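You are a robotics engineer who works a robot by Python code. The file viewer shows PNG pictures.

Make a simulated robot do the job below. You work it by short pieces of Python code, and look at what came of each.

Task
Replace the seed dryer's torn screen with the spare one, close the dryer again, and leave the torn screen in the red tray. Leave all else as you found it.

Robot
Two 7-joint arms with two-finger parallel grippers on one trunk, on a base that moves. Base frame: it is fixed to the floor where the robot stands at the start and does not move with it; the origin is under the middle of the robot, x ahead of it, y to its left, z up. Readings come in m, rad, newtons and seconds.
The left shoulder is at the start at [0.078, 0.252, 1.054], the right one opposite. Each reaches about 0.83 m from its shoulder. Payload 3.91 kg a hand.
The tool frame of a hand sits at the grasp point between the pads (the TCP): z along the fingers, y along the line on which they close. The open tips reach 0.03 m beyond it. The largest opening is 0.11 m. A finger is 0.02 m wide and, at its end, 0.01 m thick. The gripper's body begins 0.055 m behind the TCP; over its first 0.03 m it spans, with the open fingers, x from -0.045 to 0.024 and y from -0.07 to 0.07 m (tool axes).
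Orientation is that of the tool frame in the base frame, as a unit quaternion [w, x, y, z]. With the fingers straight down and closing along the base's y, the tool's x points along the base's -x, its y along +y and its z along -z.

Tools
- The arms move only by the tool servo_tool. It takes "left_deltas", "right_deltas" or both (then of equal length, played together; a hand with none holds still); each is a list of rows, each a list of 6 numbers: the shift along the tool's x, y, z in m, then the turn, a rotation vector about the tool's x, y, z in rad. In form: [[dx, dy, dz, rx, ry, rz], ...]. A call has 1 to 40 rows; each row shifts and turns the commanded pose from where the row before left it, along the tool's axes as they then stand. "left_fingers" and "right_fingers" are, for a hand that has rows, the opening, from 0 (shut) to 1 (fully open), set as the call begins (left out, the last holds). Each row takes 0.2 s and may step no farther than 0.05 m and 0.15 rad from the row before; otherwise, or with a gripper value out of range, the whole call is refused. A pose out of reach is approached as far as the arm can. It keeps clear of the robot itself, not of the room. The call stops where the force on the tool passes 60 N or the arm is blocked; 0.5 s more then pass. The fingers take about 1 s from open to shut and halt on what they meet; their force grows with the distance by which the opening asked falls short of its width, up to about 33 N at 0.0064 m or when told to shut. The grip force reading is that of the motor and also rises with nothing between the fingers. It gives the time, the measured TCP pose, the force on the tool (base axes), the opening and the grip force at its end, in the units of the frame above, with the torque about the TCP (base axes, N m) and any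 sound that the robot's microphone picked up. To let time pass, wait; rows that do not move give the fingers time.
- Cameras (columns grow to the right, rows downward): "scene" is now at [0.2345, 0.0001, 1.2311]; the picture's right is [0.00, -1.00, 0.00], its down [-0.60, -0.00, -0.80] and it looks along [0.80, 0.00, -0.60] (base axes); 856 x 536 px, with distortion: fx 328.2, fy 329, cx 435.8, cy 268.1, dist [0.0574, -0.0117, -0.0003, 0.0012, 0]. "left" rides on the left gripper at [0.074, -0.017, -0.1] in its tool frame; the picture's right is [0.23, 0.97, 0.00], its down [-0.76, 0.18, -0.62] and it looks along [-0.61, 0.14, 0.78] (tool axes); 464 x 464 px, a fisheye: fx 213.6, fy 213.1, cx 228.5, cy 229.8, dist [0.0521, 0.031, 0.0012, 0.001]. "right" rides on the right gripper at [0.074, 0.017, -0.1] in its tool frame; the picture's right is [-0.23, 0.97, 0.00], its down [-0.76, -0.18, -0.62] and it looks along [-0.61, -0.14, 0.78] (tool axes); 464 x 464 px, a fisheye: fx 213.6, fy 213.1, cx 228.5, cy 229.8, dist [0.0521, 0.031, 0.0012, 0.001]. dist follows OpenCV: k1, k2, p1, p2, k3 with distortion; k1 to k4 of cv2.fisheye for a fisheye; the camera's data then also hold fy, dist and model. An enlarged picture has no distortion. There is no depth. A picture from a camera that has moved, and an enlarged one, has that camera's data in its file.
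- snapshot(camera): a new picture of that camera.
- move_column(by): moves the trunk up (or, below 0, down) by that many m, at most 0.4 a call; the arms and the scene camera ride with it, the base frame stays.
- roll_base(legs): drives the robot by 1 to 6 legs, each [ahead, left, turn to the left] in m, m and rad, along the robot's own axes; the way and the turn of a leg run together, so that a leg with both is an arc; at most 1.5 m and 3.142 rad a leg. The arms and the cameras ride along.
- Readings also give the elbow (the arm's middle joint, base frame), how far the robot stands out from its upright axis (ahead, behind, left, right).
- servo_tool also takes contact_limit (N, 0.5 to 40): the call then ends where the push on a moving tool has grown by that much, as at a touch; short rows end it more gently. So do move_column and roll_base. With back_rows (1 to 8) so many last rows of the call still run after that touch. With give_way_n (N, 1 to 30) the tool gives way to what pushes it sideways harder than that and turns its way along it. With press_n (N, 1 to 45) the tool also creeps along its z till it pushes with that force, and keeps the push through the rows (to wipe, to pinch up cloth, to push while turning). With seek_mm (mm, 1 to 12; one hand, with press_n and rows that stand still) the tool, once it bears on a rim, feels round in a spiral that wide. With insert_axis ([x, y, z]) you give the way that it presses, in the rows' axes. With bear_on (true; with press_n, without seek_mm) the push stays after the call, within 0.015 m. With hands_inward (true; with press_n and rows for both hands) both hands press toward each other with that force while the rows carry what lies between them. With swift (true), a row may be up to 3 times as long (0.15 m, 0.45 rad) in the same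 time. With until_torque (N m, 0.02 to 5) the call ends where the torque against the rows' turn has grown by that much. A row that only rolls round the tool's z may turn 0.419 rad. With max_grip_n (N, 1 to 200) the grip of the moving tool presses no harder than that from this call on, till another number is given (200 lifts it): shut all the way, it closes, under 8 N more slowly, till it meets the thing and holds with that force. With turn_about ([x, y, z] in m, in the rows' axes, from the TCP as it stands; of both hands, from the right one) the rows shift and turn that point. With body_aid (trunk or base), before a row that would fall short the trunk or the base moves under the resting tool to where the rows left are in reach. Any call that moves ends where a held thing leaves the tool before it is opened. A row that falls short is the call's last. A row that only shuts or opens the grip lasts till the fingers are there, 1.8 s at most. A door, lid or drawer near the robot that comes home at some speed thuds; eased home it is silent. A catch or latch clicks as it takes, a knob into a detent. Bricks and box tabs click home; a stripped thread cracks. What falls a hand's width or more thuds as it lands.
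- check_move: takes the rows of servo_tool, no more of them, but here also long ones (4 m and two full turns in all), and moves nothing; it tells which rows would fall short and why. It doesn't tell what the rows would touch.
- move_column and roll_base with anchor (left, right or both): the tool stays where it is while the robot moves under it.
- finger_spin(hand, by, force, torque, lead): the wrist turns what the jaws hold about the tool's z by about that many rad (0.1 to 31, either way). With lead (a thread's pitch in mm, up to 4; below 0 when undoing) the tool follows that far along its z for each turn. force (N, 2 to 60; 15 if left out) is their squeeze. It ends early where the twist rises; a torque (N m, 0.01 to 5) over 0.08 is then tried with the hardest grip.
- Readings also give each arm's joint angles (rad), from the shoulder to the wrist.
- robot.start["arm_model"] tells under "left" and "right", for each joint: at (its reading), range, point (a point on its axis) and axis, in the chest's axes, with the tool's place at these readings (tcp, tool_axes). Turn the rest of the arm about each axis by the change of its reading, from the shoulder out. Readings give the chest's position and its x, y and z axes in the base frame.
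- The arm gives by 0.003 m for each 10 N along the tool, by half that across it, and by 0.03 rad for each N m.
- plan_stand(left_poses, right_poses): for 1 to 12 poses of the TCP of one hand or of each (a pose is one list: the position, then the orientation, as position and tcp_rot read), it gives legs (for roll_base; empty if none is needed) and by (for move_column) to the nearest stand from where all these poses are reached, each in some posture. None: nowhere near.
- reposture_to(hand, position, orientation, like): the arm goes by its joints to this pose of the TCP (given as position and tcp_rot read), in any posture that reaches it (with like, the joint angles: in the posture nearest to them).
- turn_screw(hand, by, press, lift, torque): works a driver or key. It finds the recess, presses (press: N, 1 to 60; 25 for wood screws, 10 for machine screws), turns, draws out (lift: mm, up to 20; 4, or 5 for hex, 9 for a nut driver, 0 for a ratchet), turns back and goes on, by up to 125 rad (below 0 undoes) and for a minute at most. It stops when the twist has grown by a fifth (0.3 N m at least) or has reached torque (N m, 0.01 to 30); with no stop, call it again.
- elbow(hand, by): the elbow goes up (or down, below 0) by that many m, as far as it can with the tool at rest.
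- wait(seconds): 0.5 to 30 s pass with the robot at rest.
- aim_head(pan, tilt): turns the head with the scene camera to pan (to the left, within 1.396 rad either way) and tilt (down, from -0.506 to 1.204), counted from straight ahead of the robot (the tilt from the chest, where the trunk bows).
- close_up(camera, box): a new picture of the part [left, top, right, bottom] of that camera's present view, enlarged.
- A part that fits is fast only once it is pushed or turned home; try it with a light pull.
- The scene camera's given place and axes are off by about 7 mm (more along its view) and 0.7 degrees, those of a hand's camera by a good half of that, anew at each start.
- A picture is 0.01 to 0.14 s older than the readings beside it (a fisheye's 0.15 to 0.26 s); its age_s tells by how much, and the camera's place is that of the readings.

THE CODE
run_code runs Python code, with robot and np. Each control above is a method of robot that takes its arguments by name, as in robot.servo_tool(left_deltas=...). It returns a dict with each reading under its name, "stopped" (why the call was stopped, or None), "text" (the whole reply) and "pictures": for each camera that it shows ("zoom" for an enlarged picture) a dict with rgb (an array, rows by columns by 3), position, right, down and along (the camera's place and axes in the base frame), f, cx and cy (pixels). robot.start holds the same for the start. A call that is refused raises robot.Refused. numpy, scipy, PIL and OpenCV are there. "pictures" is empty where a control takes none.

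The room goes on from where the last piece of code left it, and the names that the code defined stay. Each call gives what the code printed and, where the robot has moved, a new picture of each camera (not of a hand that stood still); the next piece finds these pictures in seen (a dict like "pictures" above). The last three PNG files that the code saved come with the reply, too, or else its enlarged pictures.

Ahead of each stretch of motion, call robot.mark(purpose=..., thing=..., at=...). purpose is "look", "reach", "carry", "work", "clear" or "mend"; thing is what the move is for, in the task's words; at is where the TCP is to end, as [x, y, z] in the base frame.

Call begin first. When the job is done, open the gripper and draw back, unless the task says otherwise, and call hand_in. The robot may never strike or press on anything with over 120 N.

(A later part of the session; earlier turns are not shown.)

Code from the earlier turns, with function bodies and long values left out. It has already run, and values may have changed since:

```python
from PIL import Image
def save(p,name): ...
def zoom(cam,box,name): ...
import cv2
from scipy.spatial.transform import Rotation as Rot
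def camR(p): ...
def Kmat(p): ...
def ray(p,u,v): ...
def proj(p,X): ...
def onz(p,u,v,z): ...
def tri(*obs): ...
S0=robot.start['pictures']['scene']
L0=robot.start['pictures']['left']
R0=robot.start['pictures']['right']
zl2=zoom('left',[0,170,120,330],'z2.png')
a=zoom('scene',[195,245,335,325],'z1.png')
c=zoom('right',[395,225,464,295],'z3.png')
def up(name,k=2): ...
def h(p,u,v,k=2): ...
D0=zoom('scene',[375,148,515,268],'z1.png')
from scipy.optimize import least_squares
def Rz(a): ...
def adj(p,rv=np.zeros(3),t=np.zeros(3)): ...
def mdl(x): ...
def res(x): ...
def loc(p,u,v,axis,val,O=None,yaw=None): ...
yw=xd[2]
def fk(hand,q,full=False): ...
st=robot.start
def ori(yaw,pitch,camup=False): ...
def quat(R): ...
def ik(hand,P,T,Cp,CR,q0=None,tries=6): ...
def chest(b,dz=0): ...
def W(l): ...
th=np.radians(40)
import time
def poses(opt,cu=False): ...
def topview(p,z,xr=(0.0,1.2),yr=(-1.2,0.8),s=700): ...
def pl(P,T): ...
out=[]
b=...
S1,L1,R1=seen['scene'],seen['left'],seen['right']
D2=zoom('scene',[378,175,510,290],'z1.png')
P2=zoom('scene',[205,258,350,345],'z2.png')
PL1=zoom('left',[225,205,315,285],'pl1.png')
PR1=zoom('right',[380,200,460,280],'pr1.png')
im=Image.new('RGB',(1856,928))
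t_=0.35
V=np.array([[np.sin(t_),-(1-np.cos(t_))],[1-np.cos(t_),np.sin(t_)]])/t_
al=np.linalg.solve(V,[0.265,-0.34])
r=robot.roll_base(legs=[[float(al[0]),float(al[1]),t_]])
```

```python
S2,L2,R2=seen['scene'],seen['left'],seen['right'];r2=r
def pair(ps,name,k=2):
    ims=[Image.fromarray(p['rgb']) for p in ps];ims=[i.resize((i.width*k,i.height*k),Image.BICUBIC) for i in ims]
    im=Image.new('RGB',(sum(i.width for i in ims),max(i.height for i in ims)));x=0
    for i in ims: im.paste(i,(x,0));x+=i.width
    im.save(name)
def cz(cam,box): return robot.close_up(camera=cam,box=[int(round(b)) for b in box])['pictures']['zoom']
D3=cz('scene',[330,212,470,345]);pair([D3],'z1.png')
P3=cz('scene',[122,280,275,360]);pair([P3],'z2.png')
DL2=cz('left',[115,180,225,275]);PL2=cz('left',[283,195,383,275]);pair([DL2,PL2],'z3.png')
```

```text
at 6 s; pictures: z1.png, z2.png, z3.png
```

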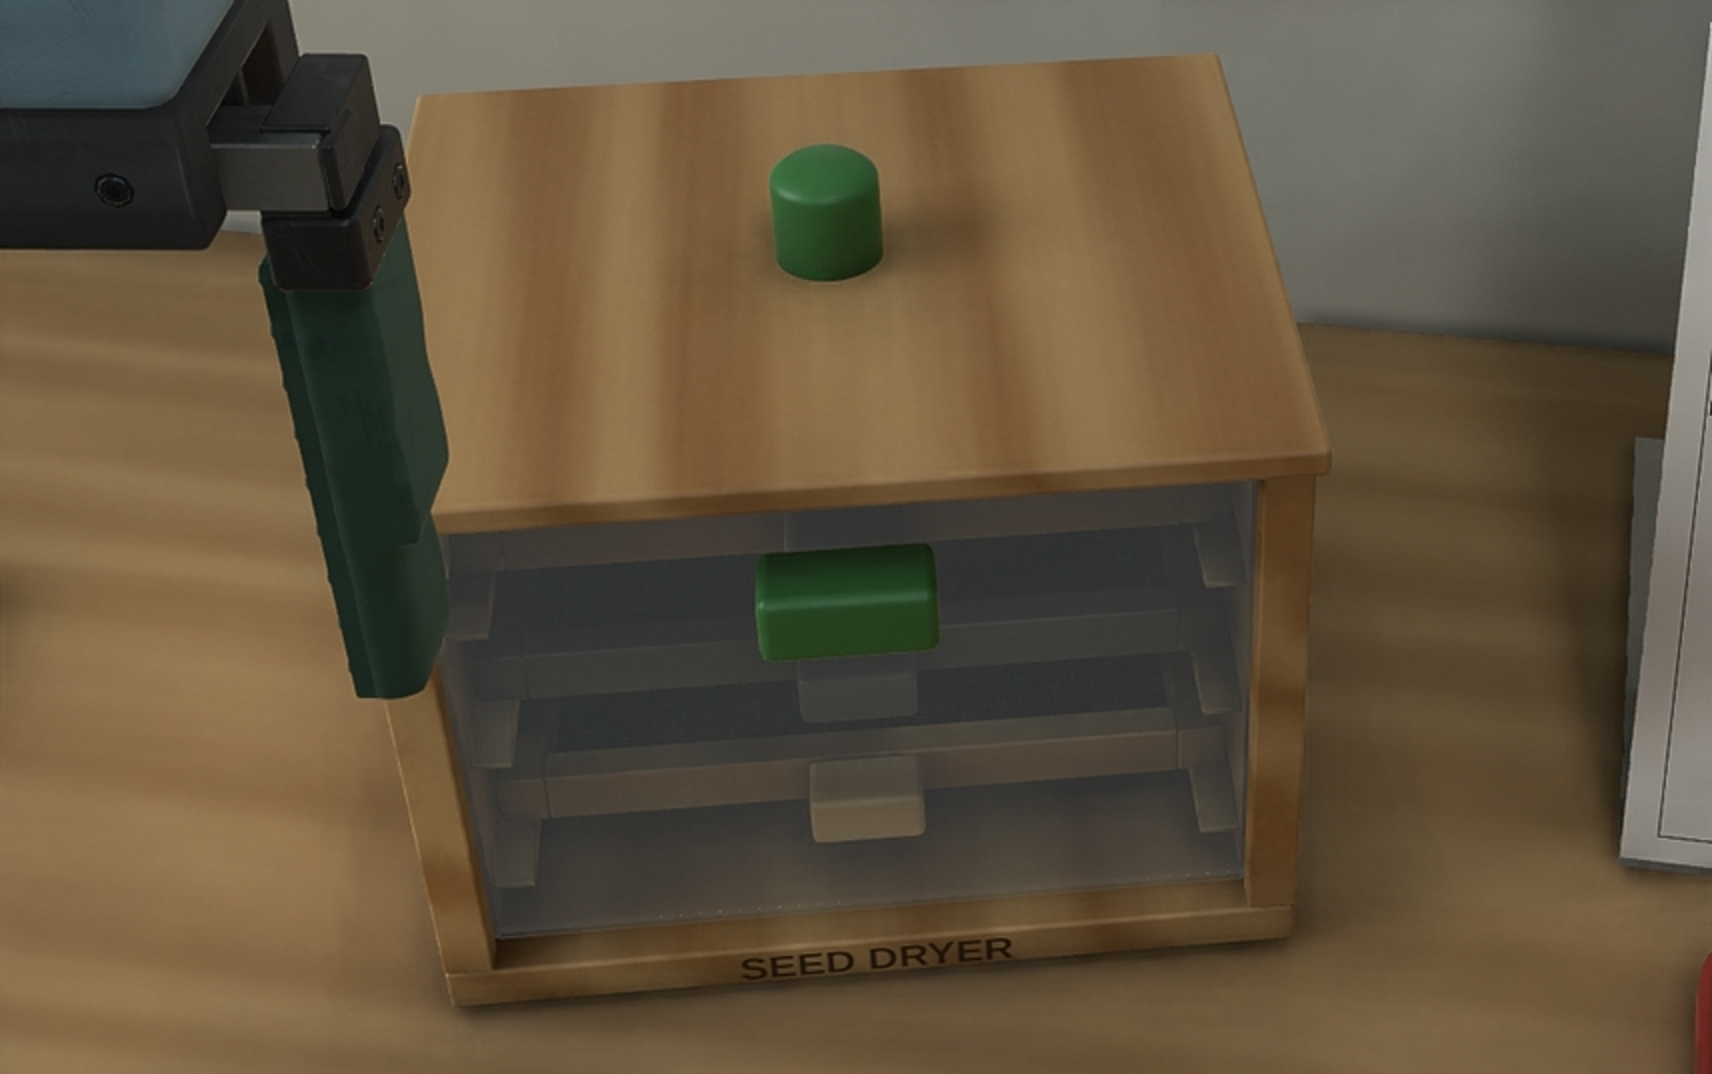

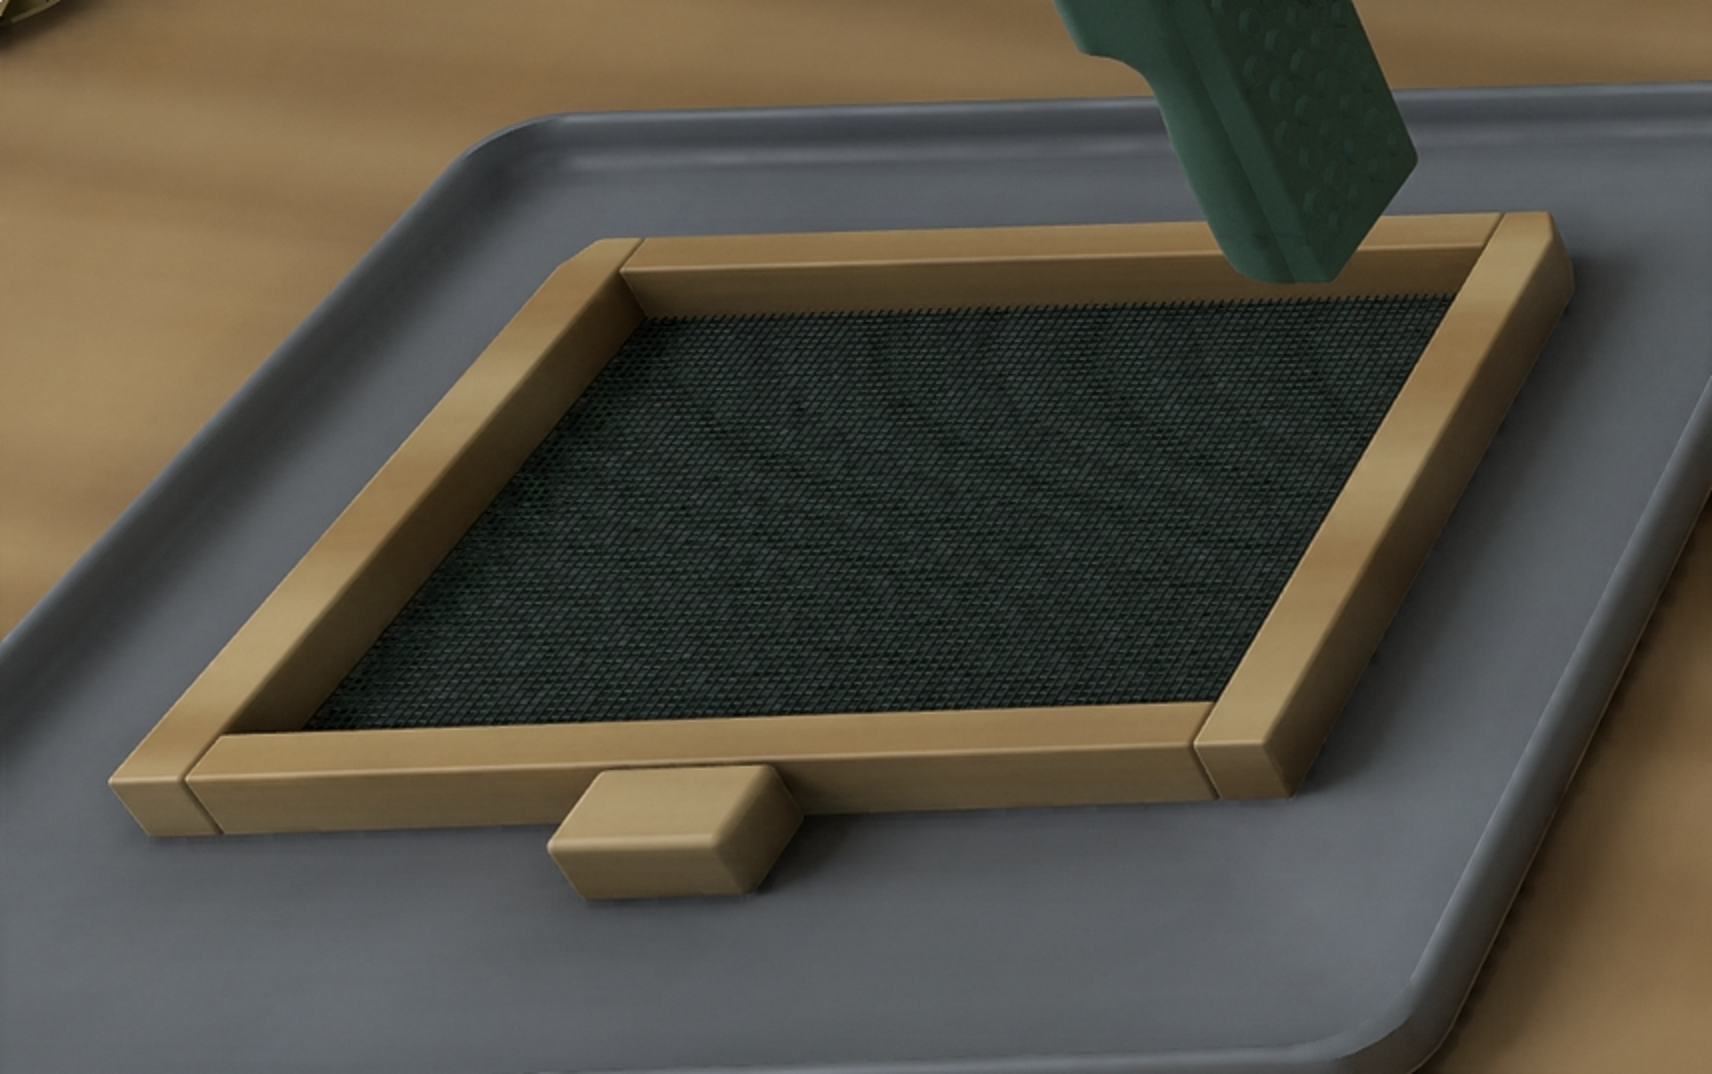

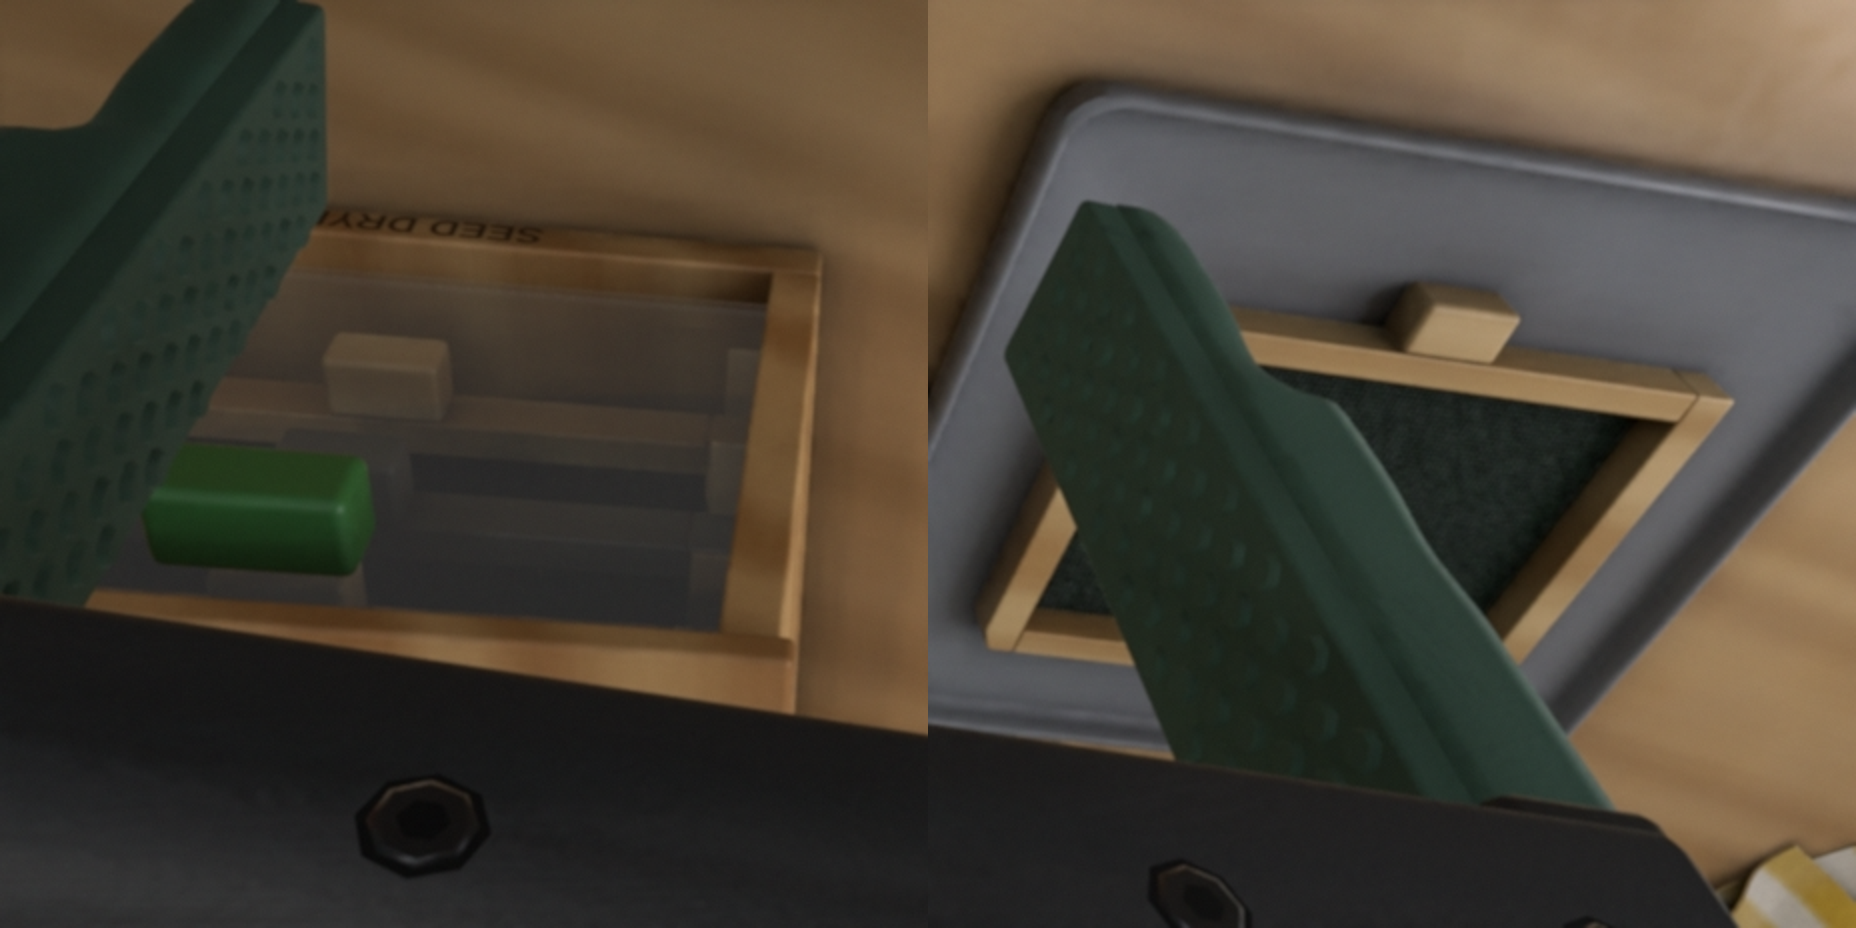

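```python
DR2=cz('right',[280,215,360,295]);PR2=cz('right',[395,185,464,265]);pair([DR2,PR2],'z1.png')
FL_a=cz('left',[100,150,180,230]);FL_b=cz('left',[270,180,350,260]);pair([FL_a,FL_b],'z2.png')
FR_a=cz('right',[115,185,195,265]);FR_b=cz('right',[285,155,365,235]);pair([FR_a,FR_b],'z3.png')
```

```text
at 6 s; pictures: z1.png, z2.png, z3.png
```

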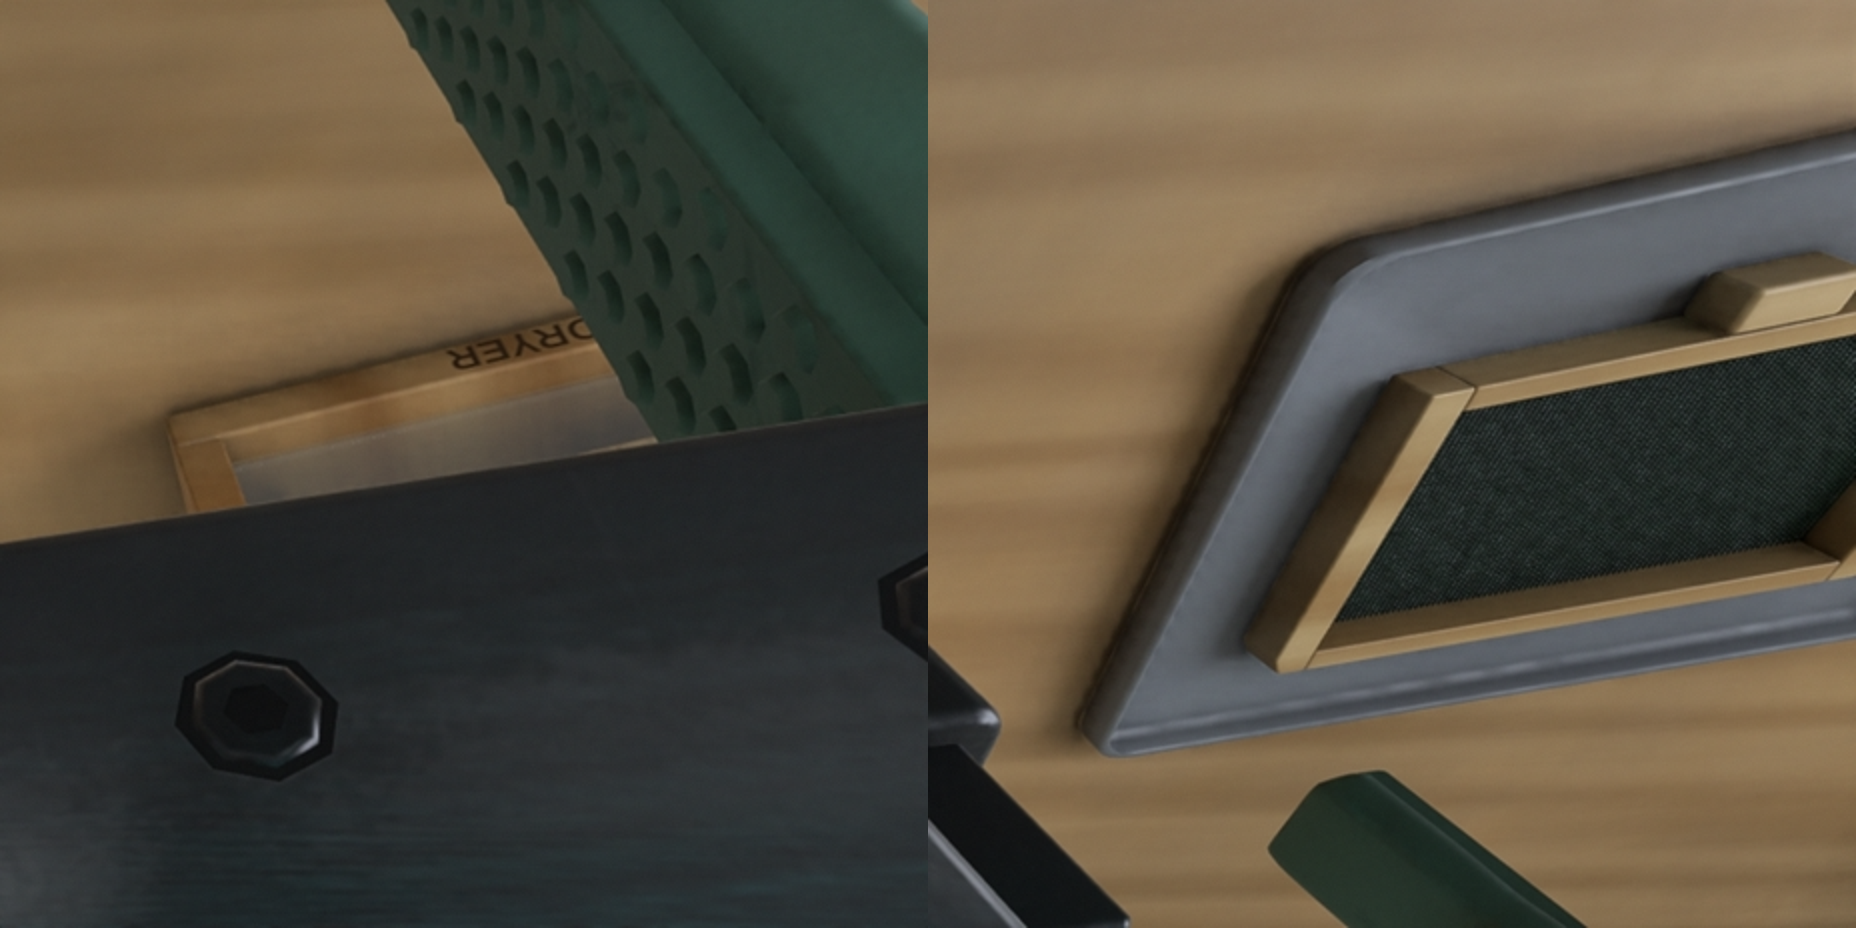

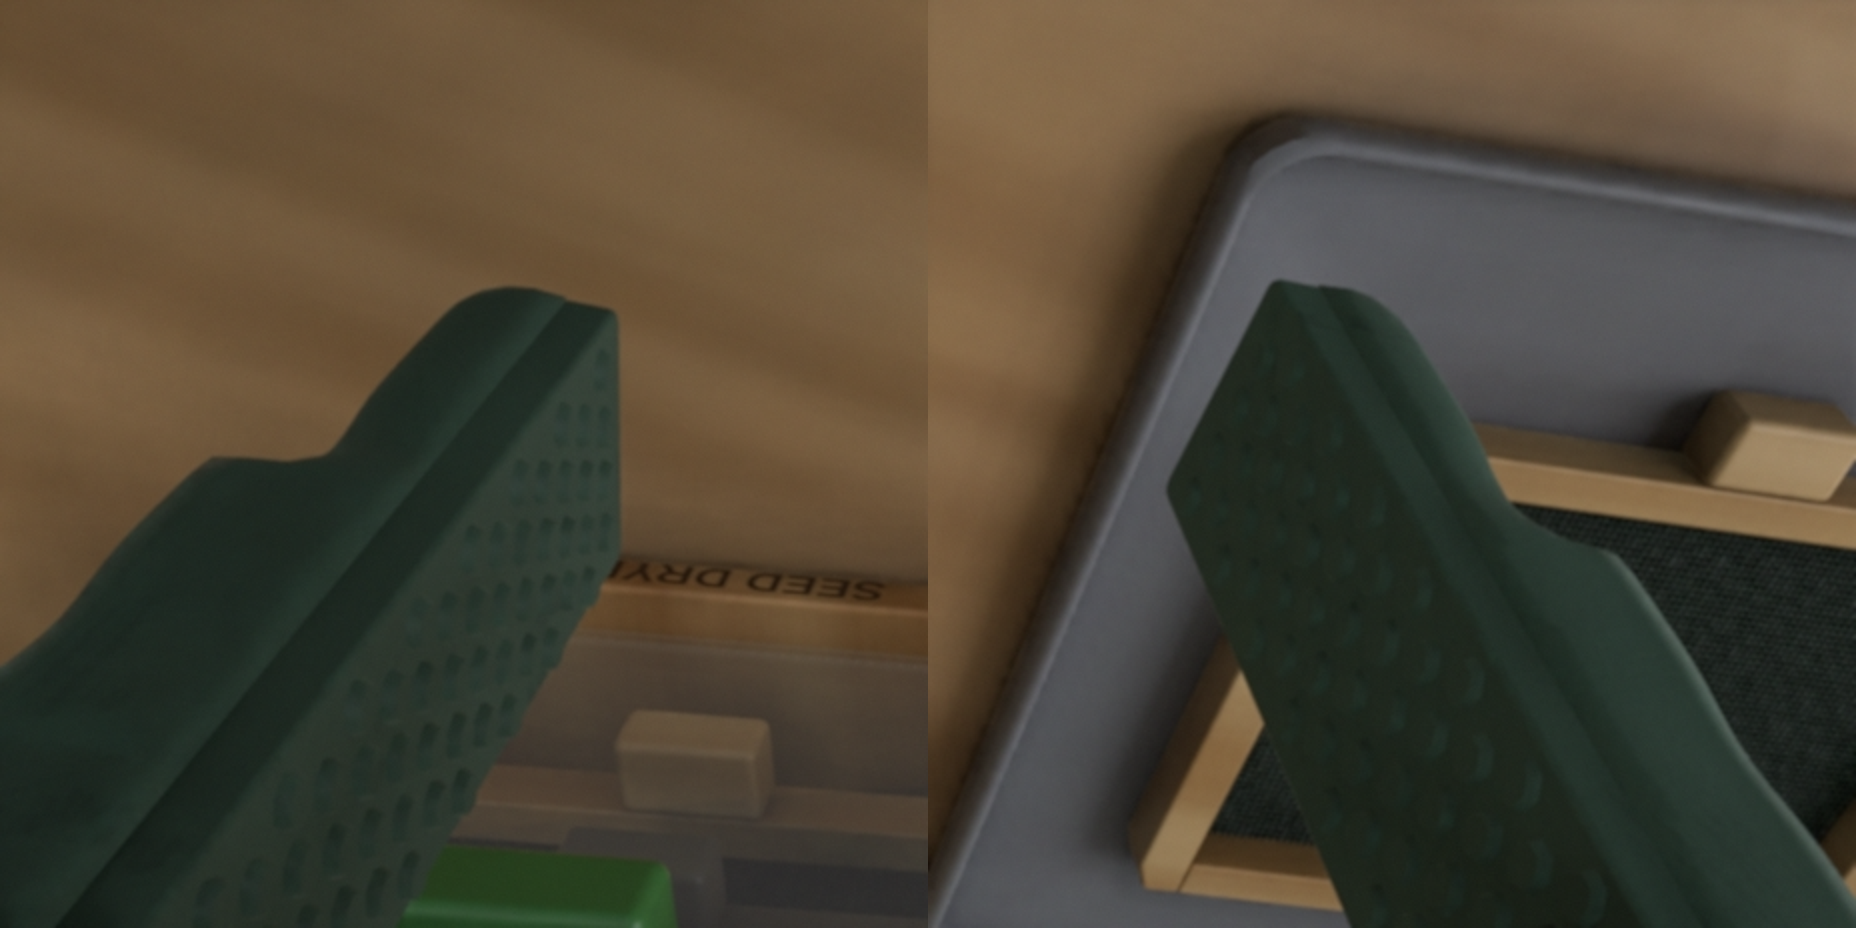

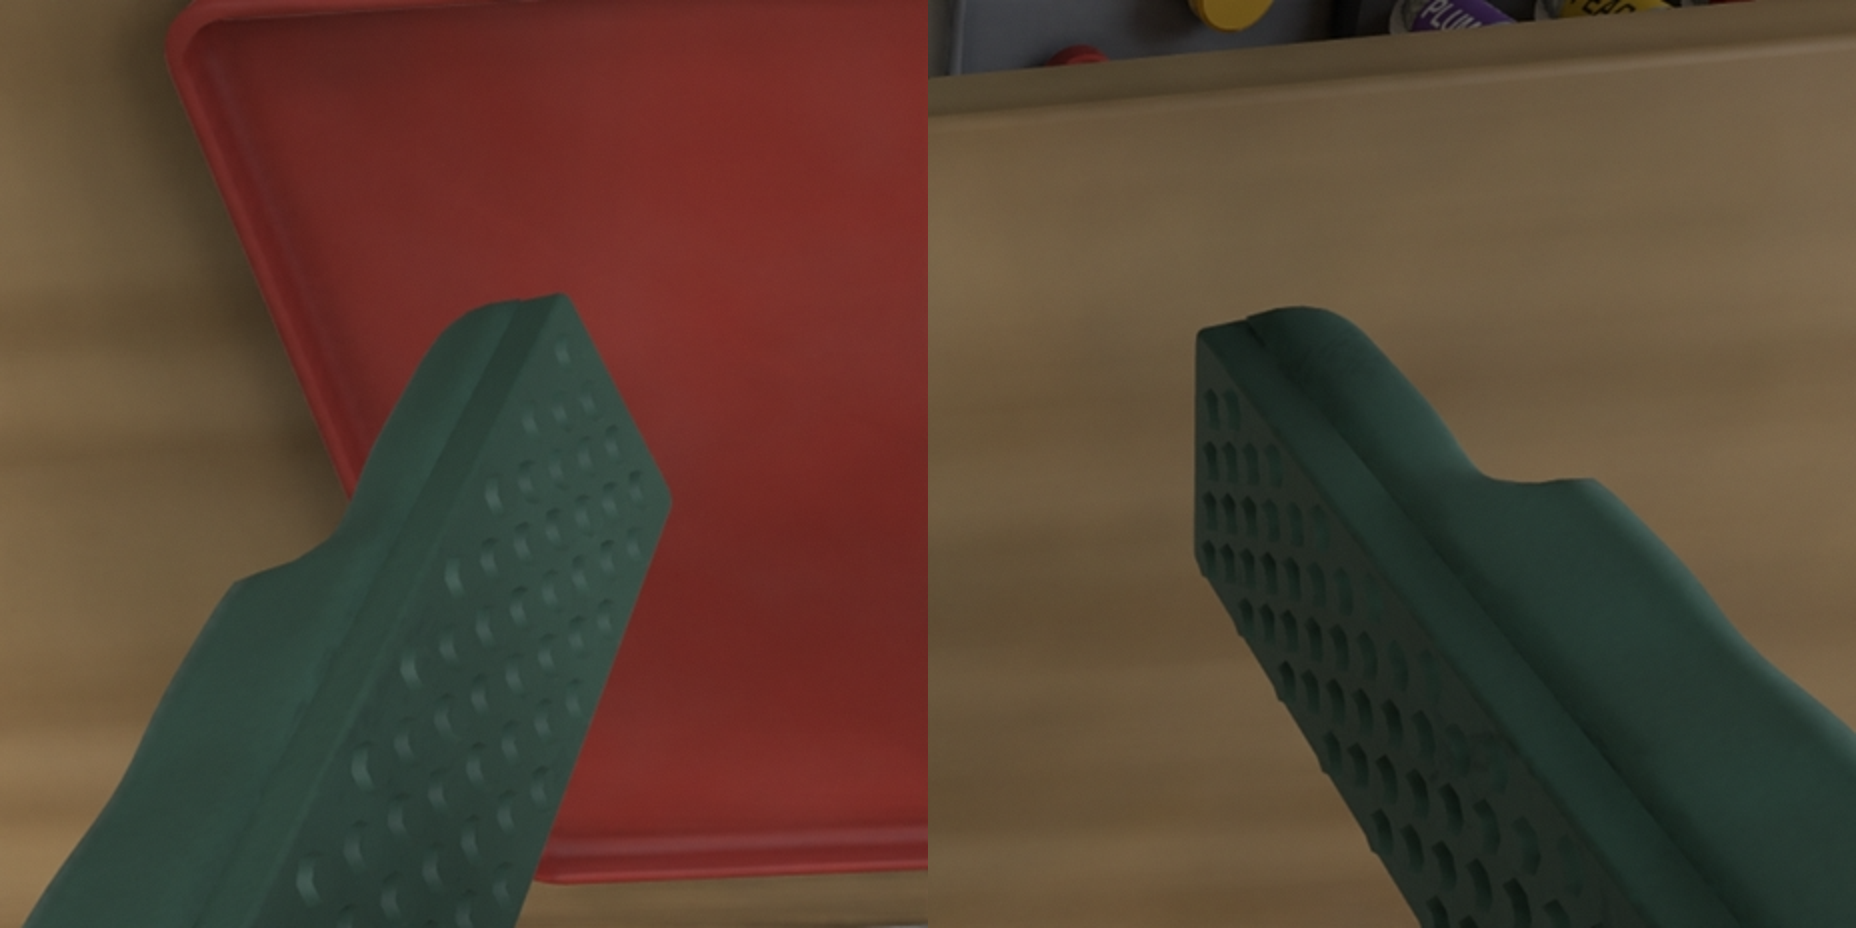

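```python
def Rq(q): return Rot.from_quat([q[1],q[2],q[3],q[0]]).as_matrix()
def tcp(r,hd): return np.array(r[hd+'_position']),Rq(r[hd+'_tcp_rot'])
r1={'left_position':[0.5033,0.173,1.0887],'left_tcp_rot':[-0.002,-0.001,1.0,-0.001],'right_position':[0.3441,-0.1275,1.1028],'right_tcp_rot':[-0.001,0,1,0]}
CIT={}
for hd,lst in (('left',[(st,L0),(r1,L1),(r2,L2)]),('right',[(st,R0),(r1,R1),(r2,R2)])):
    ts=[];Rs=[]
    for rr,p in lst:
        P,T=tcp(rr,hd);ts.append(T.T@(p['position']-P));Rs.append(T.T@camR(p));print(hd,ts[-1],Rot.from_matrix(Rs[-1]).as_rotvec())
    CIT[hd]=(np.mean(ts,0),Rot.from_matrix(Rs).mean().as_matrix())
def tcp_of(p,hd):
    t,R=CIT[hd];T=Rot.from_matrix(camR(p)).as_matrix()@R.T;return np.array(p['position'])-T@t,T
PAR={};OBS=[]
def par(n,v,s): 
    if n not in PAR: PAR[n]=[v,v,s]
for cam,(sp,sr) in dict(scene=(.005,.008),left=(.003,.005),right=(.003,.005)).items():
    for i in range(3): par(f'{cam}_t{i}',0,sp);par(f'{cam}_r{i}',0,sr)
for n,v,s_ in [('dx',.825,1),('dy',-.05,1),('dz',.84,1),('dyaw',.466,1),('W',.196,1),('Dp',.168,1),('H',.146,1),('tb',.011,1),('ov',.0026,.01),('Wi',.175,1),
   ('sx',.68,1),('sy',.31,1),('sz',.843,1),('syaw',.37,1),('Ws',.172,1),('Ds',.12,1),('Hs',.012,1),('bw',.011,1),('fb',.008,1),('fw',.01,.002),('gw',.055,.0005),('fz',.03,.001),('fx',0,.0005),('b0x',0,.003),('b0y',0,.003),('b0a',0,.003)]: par(n,v,s_)
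SP=dict(sFLt='0,Ws/2-bw,Hs',sFRt='0,bw-Ws/2,Hs',sFLb='0,Ws/2-bw,0',sFRb='0,bw-Ws/2,0',cFLt='0,Ws/2,Hs',cFRt='0,-Ws/2,Hs',sBLt='Ds,Ws/2-bw,Hs',sBRt='Ds,bw-Ws/2,Hs',iBL='Ds-fb,Ws/2-bw,Hs',iBR='Ds-fb,bw-Ws/2,Hs',iFL='fb,Ws/2-bw,Hs',iFR='fb,bw-Ws/2,Hs',
 bFL='0,W/2,0',bFR='0,-W/2,0',bBL='Dp,W/2,0',tFL='0,W/2,tb',tFR='0,-W/2,tb',lFL='-ov,W/2+ov,H',lFR='-ov,-W/2-ov,H',lBL='Dp+ov,W/2+ov,H',lBR='Dp+ov,-W/2-ov,H',pL='0,Wi/2,tb',pR='0,-Wi/2,tb',
 pn='fx+fw,gw,fz',pf='fx-fw,gw,fz',mn='fx+fw,-gw,fz',mf='fx-fw,-gw,fz')
def obs(p,cam,t,frame,off=0,k=2,sig=1.0,**pts):
    for i in range(3): par(f'n{cam}{t}_t{i}',0,.0005);par(f'n{cam}{t}_r{i}',0,.0015)
    code=compile('['+','.join('('+SP[n]+')' for n in pts)+']','m','eval')
    uv=np.array([((u-off+.5)/k-.5,(v+.5)/k-.5) for u,v in pts.values()])
    OBS.append(dict(p=p,cam=cam,t=t,frame=frame,code=code,uv=uv,names=list(pts),sig=sig,R=camR(p)))
def rv2m(v):
    return cv2.Rodrigues(np.array(v,float))[0]
def rz(a): c,s=np.cos(a),np.sin(a);return np.array([[c,-s,0],[s,c,0],[0,0,1]])
def v3(V,n): return np.array([V[n+'0'],V[n+'1'],V[n+'2']])
def ores(o,V):
    X=np.array(eval(o['code'],{},V),float);f=o['frame'];cam=o['cam'];own=False
    if isinstance(f,str):
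        R=rz(V[f+'yaw'])
        if f+'pit' in V: R=R@rv2m([V[f+'rol'],V[f+'pit'],0])
        X=X@R.T+[V[f+'x'],V[f+'y'],V[f+'z']]
        if o['t']<2: X=X@rz(V['b0a']).T+[V['b0x'],V['b0y'],0]
    else:
        X=X@f[2].T+f[1];own=f[0]==cam
    t=v3(V,cam+'_t');rr=v3(V,cam+'_r')
    if not own: t=t+v3(V,f"n{cam}{o['t']}_t");rr=rr+v3(V,f"n{cam}{o['t']}_r")
    p=o['p'];c=((X-p['position'])@o['R']-t)@rv2m(rr)
    return (c[:,:2]/c[:,2:]*p['f']+[p['cx'],p['cy']]-o['uv'])
def solve(show=None,verbose=True):
    global V
    ns=list(PAR);x0=np.array([PAR[n][0] for n in ns]);mu=np.array([PAR[n][1] for n in ns]);sg=np.array([PAR[n][2] for n in ns])
    def f(x):
        V=dict(zip(ns,x));return np.concatenate([(ores(o,V)/o['sig']).ravel() for o in OBS]+[(x-mu)/sg])
    s=least_squares(f,x0,loss='soft_l1',f_scale=2.5,x_scale=0.003,max_nfev=25)
    sd=np.sqrt(np.diag(np.linalg.inv(s.jac.T@s.jac)));V=dict(zip(ns,s.x))
    for n,x in V.items(): PAR[n][0]=x
    print('cost',s.cost,len(s.fun));print('; '.join(f'{n} {V[n]:.4f}±{e:.4f}' for n,e in zip(ns,sd) if n[0]!='n' and (show is None or n.startswith(show))))
    if verbose:
        for o in OBS:
            e=np.linalg.norm(ores(o,V),axis=1)
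            if e.max()>2: print(o['cam'],o['t'],{n:round(float(x),1) for n,x in zip(o['names'],e) if x>2})
def cal(p,cam,t=None):
    tt=v3(V,cam+'_t');rr=v3(V,cam+'_r')
    if t is not None and f'n{cam}{t}_t0' in V: tt=tt+v3(V,f'n{cam}{t}_t');rr=rr+v3(V,f'n{cam}{t}_r')
    return adj(p,rr,tt)
obs(a,'scene',0,'s',sFRt=(1390,525),sFRb=(1406,586),sFLt=(209,797),sFLb=(242,863),cFLt=(113,818),cFRt=(1467,506),iFR=(1379,486))
obs(a,'scene',0,('left',*tcp_of(L0,'left')),sig=2,pn=(424,860),pf=(527,715))
obs(b if isinstance(b,dict) else a,'left',0,'s',sFRt=(111,541),sFRb=(107,486)) if isinstance(b,dict) else None
obs(c,'right',0,'s',sFRt=(126,486),sFRb=(98,457),sFLt=(750,284),sFLb=(705,255),cFLt=(805,266),sBLt=(699,511),sBRt=(157,660))
obs(P2,'scene',1,'s',sFLt=(367,861),sFLb=(393,914),cFLt=(287,880),sFRt=(1369,603),sFRb=(1383,656),cFRt=(1438,586),sBRt=(1282,181),iBR=(1288,207),iFR=(1360,569),iFL=(371,819))
obs(P2,'scene',1,('left',*tcp_of(L1,'left')),sig=2,pn=(433,504),pf=(523,378),mn=(1571,513))
obs(PL1,'left',1,'s',sFRt=(131,362),sFRb=(128,327),cFRt=(79,368),iFR=(139,395),sBLt=(818,665),iBL=(818,638))
obs(PR1,'right',1,'s',928,sFLt=(1524,323),sFLb=(1491,304),cFLt=(1565,309),sBLt=(1513,532))
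obs(P3,'scene',2,'s',sFLt=(185,779),sFLb=(222,834),cFLt=(108,781),sFRt=(1193,746),sFRb=(1220,798),cFRt=(1267,744),sBLt=(643,238),iBL=(620,270),sBRt=(1503,213),iBR=(1486,245),iFR=(1215,702),iFL=(221,735))
obs(P3,'scene',2,('left',*tcp_of(L2,'left')),sig=2,pn=(1330,283),pf=(1419,159))
obs(D3,'scene',2,('left',*tcp_of(L2,'left')),sig=2,mn=(356,697))
obs(PL2,'left',2,'s',928,sFLt=(1698,396),sFLb=(1677,371),cFLt=(1733,401),sBRt=(1013,651),iFL=(1678,422))
obs(PR2,'right',2,'s',928,sFRt=(1477,388),sFRb=(1440,367),cFRt=(1434,396),sBRt=(1307,668),sBLt=(1829,580),iBL=(1840,564))
obs(D0,'scene',0,'d',sig=1.5,bFL=(607,1031),bFR=(1323,830),bBL=(349,705),tFL=(604,990),tFR=(1328,795),lFL=(577,440),lFR=(1414,268),lBL=(287,166),lBR=(1018,47),pL=(648,978),pR=(1295,800))
obs(D2,'scene',1,'d',sig=1.5,bFL=(622,1032),bFR=(1306,821),bBL=(374,690),tFL=(619,997),tFR=(1311,788),lFL=(595,507),lFR=(1386,316),lBL=(316,201),lBR=(1014,62),pL=(661,984),pR=(1279,795))
obs(D3,'scene',2,'d',sig=1.5,bFL=(452,1007),bFR=(1292,935),tFL=(445,976),tFR=(1295,904),lFR=(1331,452),lBL=(418,95),lBR=(1218,54),pL=(492,969),pR=(1250,907))
obs(DL2,'left',2,'d',sig=1.5,tFL=(821,272),bFL=(823,252),pL=(772,273),lFL=(797,660))
obs(DR2,'right',2,'d',sig=1.5,bFR=(168,414),tFR=(176,446),pR=(224,439))
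obs(FL_a,'left',2,('left',*tcp_of(L2,'left')),sig=1.5,mn=(617,310),mf=(621,558))
obs(FL_b,'left',2,('left',*tcp_of(L2,'left')),928,sig=1.5,pn=(1274,279),pf=(1165,489))
obs(FR_a,'right',2,('right',*tcp_of(R2,'right')),sig=1.5,mn=(566,291),mf=(673,501))
obs(FR_b,'right',2,('right',*tcp_of(R2,'right')),928,sig=1.5,pn=(1197,331),pf=(1195,560))
t0=time.time();solve();print(time.time()-t0)
FS1=cz('scene',[480,370,620,450]);FS2=cz('scene',[630,370,770,450]);pair([FS1],'z1.png');pair([FS2],'z2.png')
Image.fromarray(topview(cal(R2,'right'),V['dz'],(0.5,1.1),(-0.95,0.5),900)).save('z3.png')
```

```text
left [ 0.0743 -0.0189 -0.1004] [-0.5661 -0.4499  1.2896]
left [ 0.0738 -0.0181 -0.1005] [-0.5685 -0.4488  1.2889]
left [ 0.0748 -0.0178 -0.1003] [-0.5672 -0.4521  1.2875]
right [ 0.0762  0.0172 -0.0982] [-0.4799 -0.604   1.7228]
right [ 0.075   0.0173 -0.1008] [-0.4767 -0.6023  1.7239]
right [ 0.0754  0.0164 -0.0994] [-0.4777 -0.6027  1.7216]
cost 47.40789674796368 314
scene_t0 -0.0007±0.0009; scene_r0 0.0068±0.0017; scene_t1 -0.0002±0.0011; scene_r1 -0.0045±0.0020; scene_t2 -0.0076±0.0012; scene_r2 -0.0067±0.0015; left_t0 0.0016±0.0004; left_r0 -0.0006±0.0025; left_t1 0.0016±0.0008; left_r1 0.0013±0.0021; left_t2 -0.0004±0.0010; left_r2 0.0075±0.0015; right_t0 -0.0026±0.0003; right_r0 0.0097±0.0021; right_t1 -0.0001±0.0008; right_r1 -0.0133±0.0014; right_t2 -0.0034±0.0010; right_r2 0.0006±0.0012; dx 0.8562±0.0013; dy -0.0475±0.0008; dz 0.8191±0.0017; dyaw 0.4737±0.0024; W 0.2091±0.0006; Dp 0.1783±0.0009; H 0.1548±0.0006; tb 0.0118±0.0004; ov 0.0028±0.0003; Wi 0.1864±0.0007; sx 0.6860±0.0011; sy 0.3202±0.0015; sz 0.8215±0.0015; syaw 0.4061±0.0020; Ws 0.1822±0.0006; Ds 0.1331±0.0005; Hs 0.0125±0.0002; bw 0.0118±0.0001; fb 0.0095±0.0002; fw 0.0097±0.0001; gw 0.0553±0.0002; fz 0.0306±0.0009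; fx -0.0001±0.0005; b0x 0.0005±0.0009; b0y 0.0005±0.0012; b0a -0.0005±0.0014
scene 0 {'pn': 2.1}
scene 1 {'mn': 2.6}
right 2 {'iBL': 2.1}
scene 0 {'tFR': 2.3}
left 2 {'pL': 3.2, 'lFL': 2.2}
1.6853008270263672
at 6 s; pictures: z1.png, z2.png, z3.png
```

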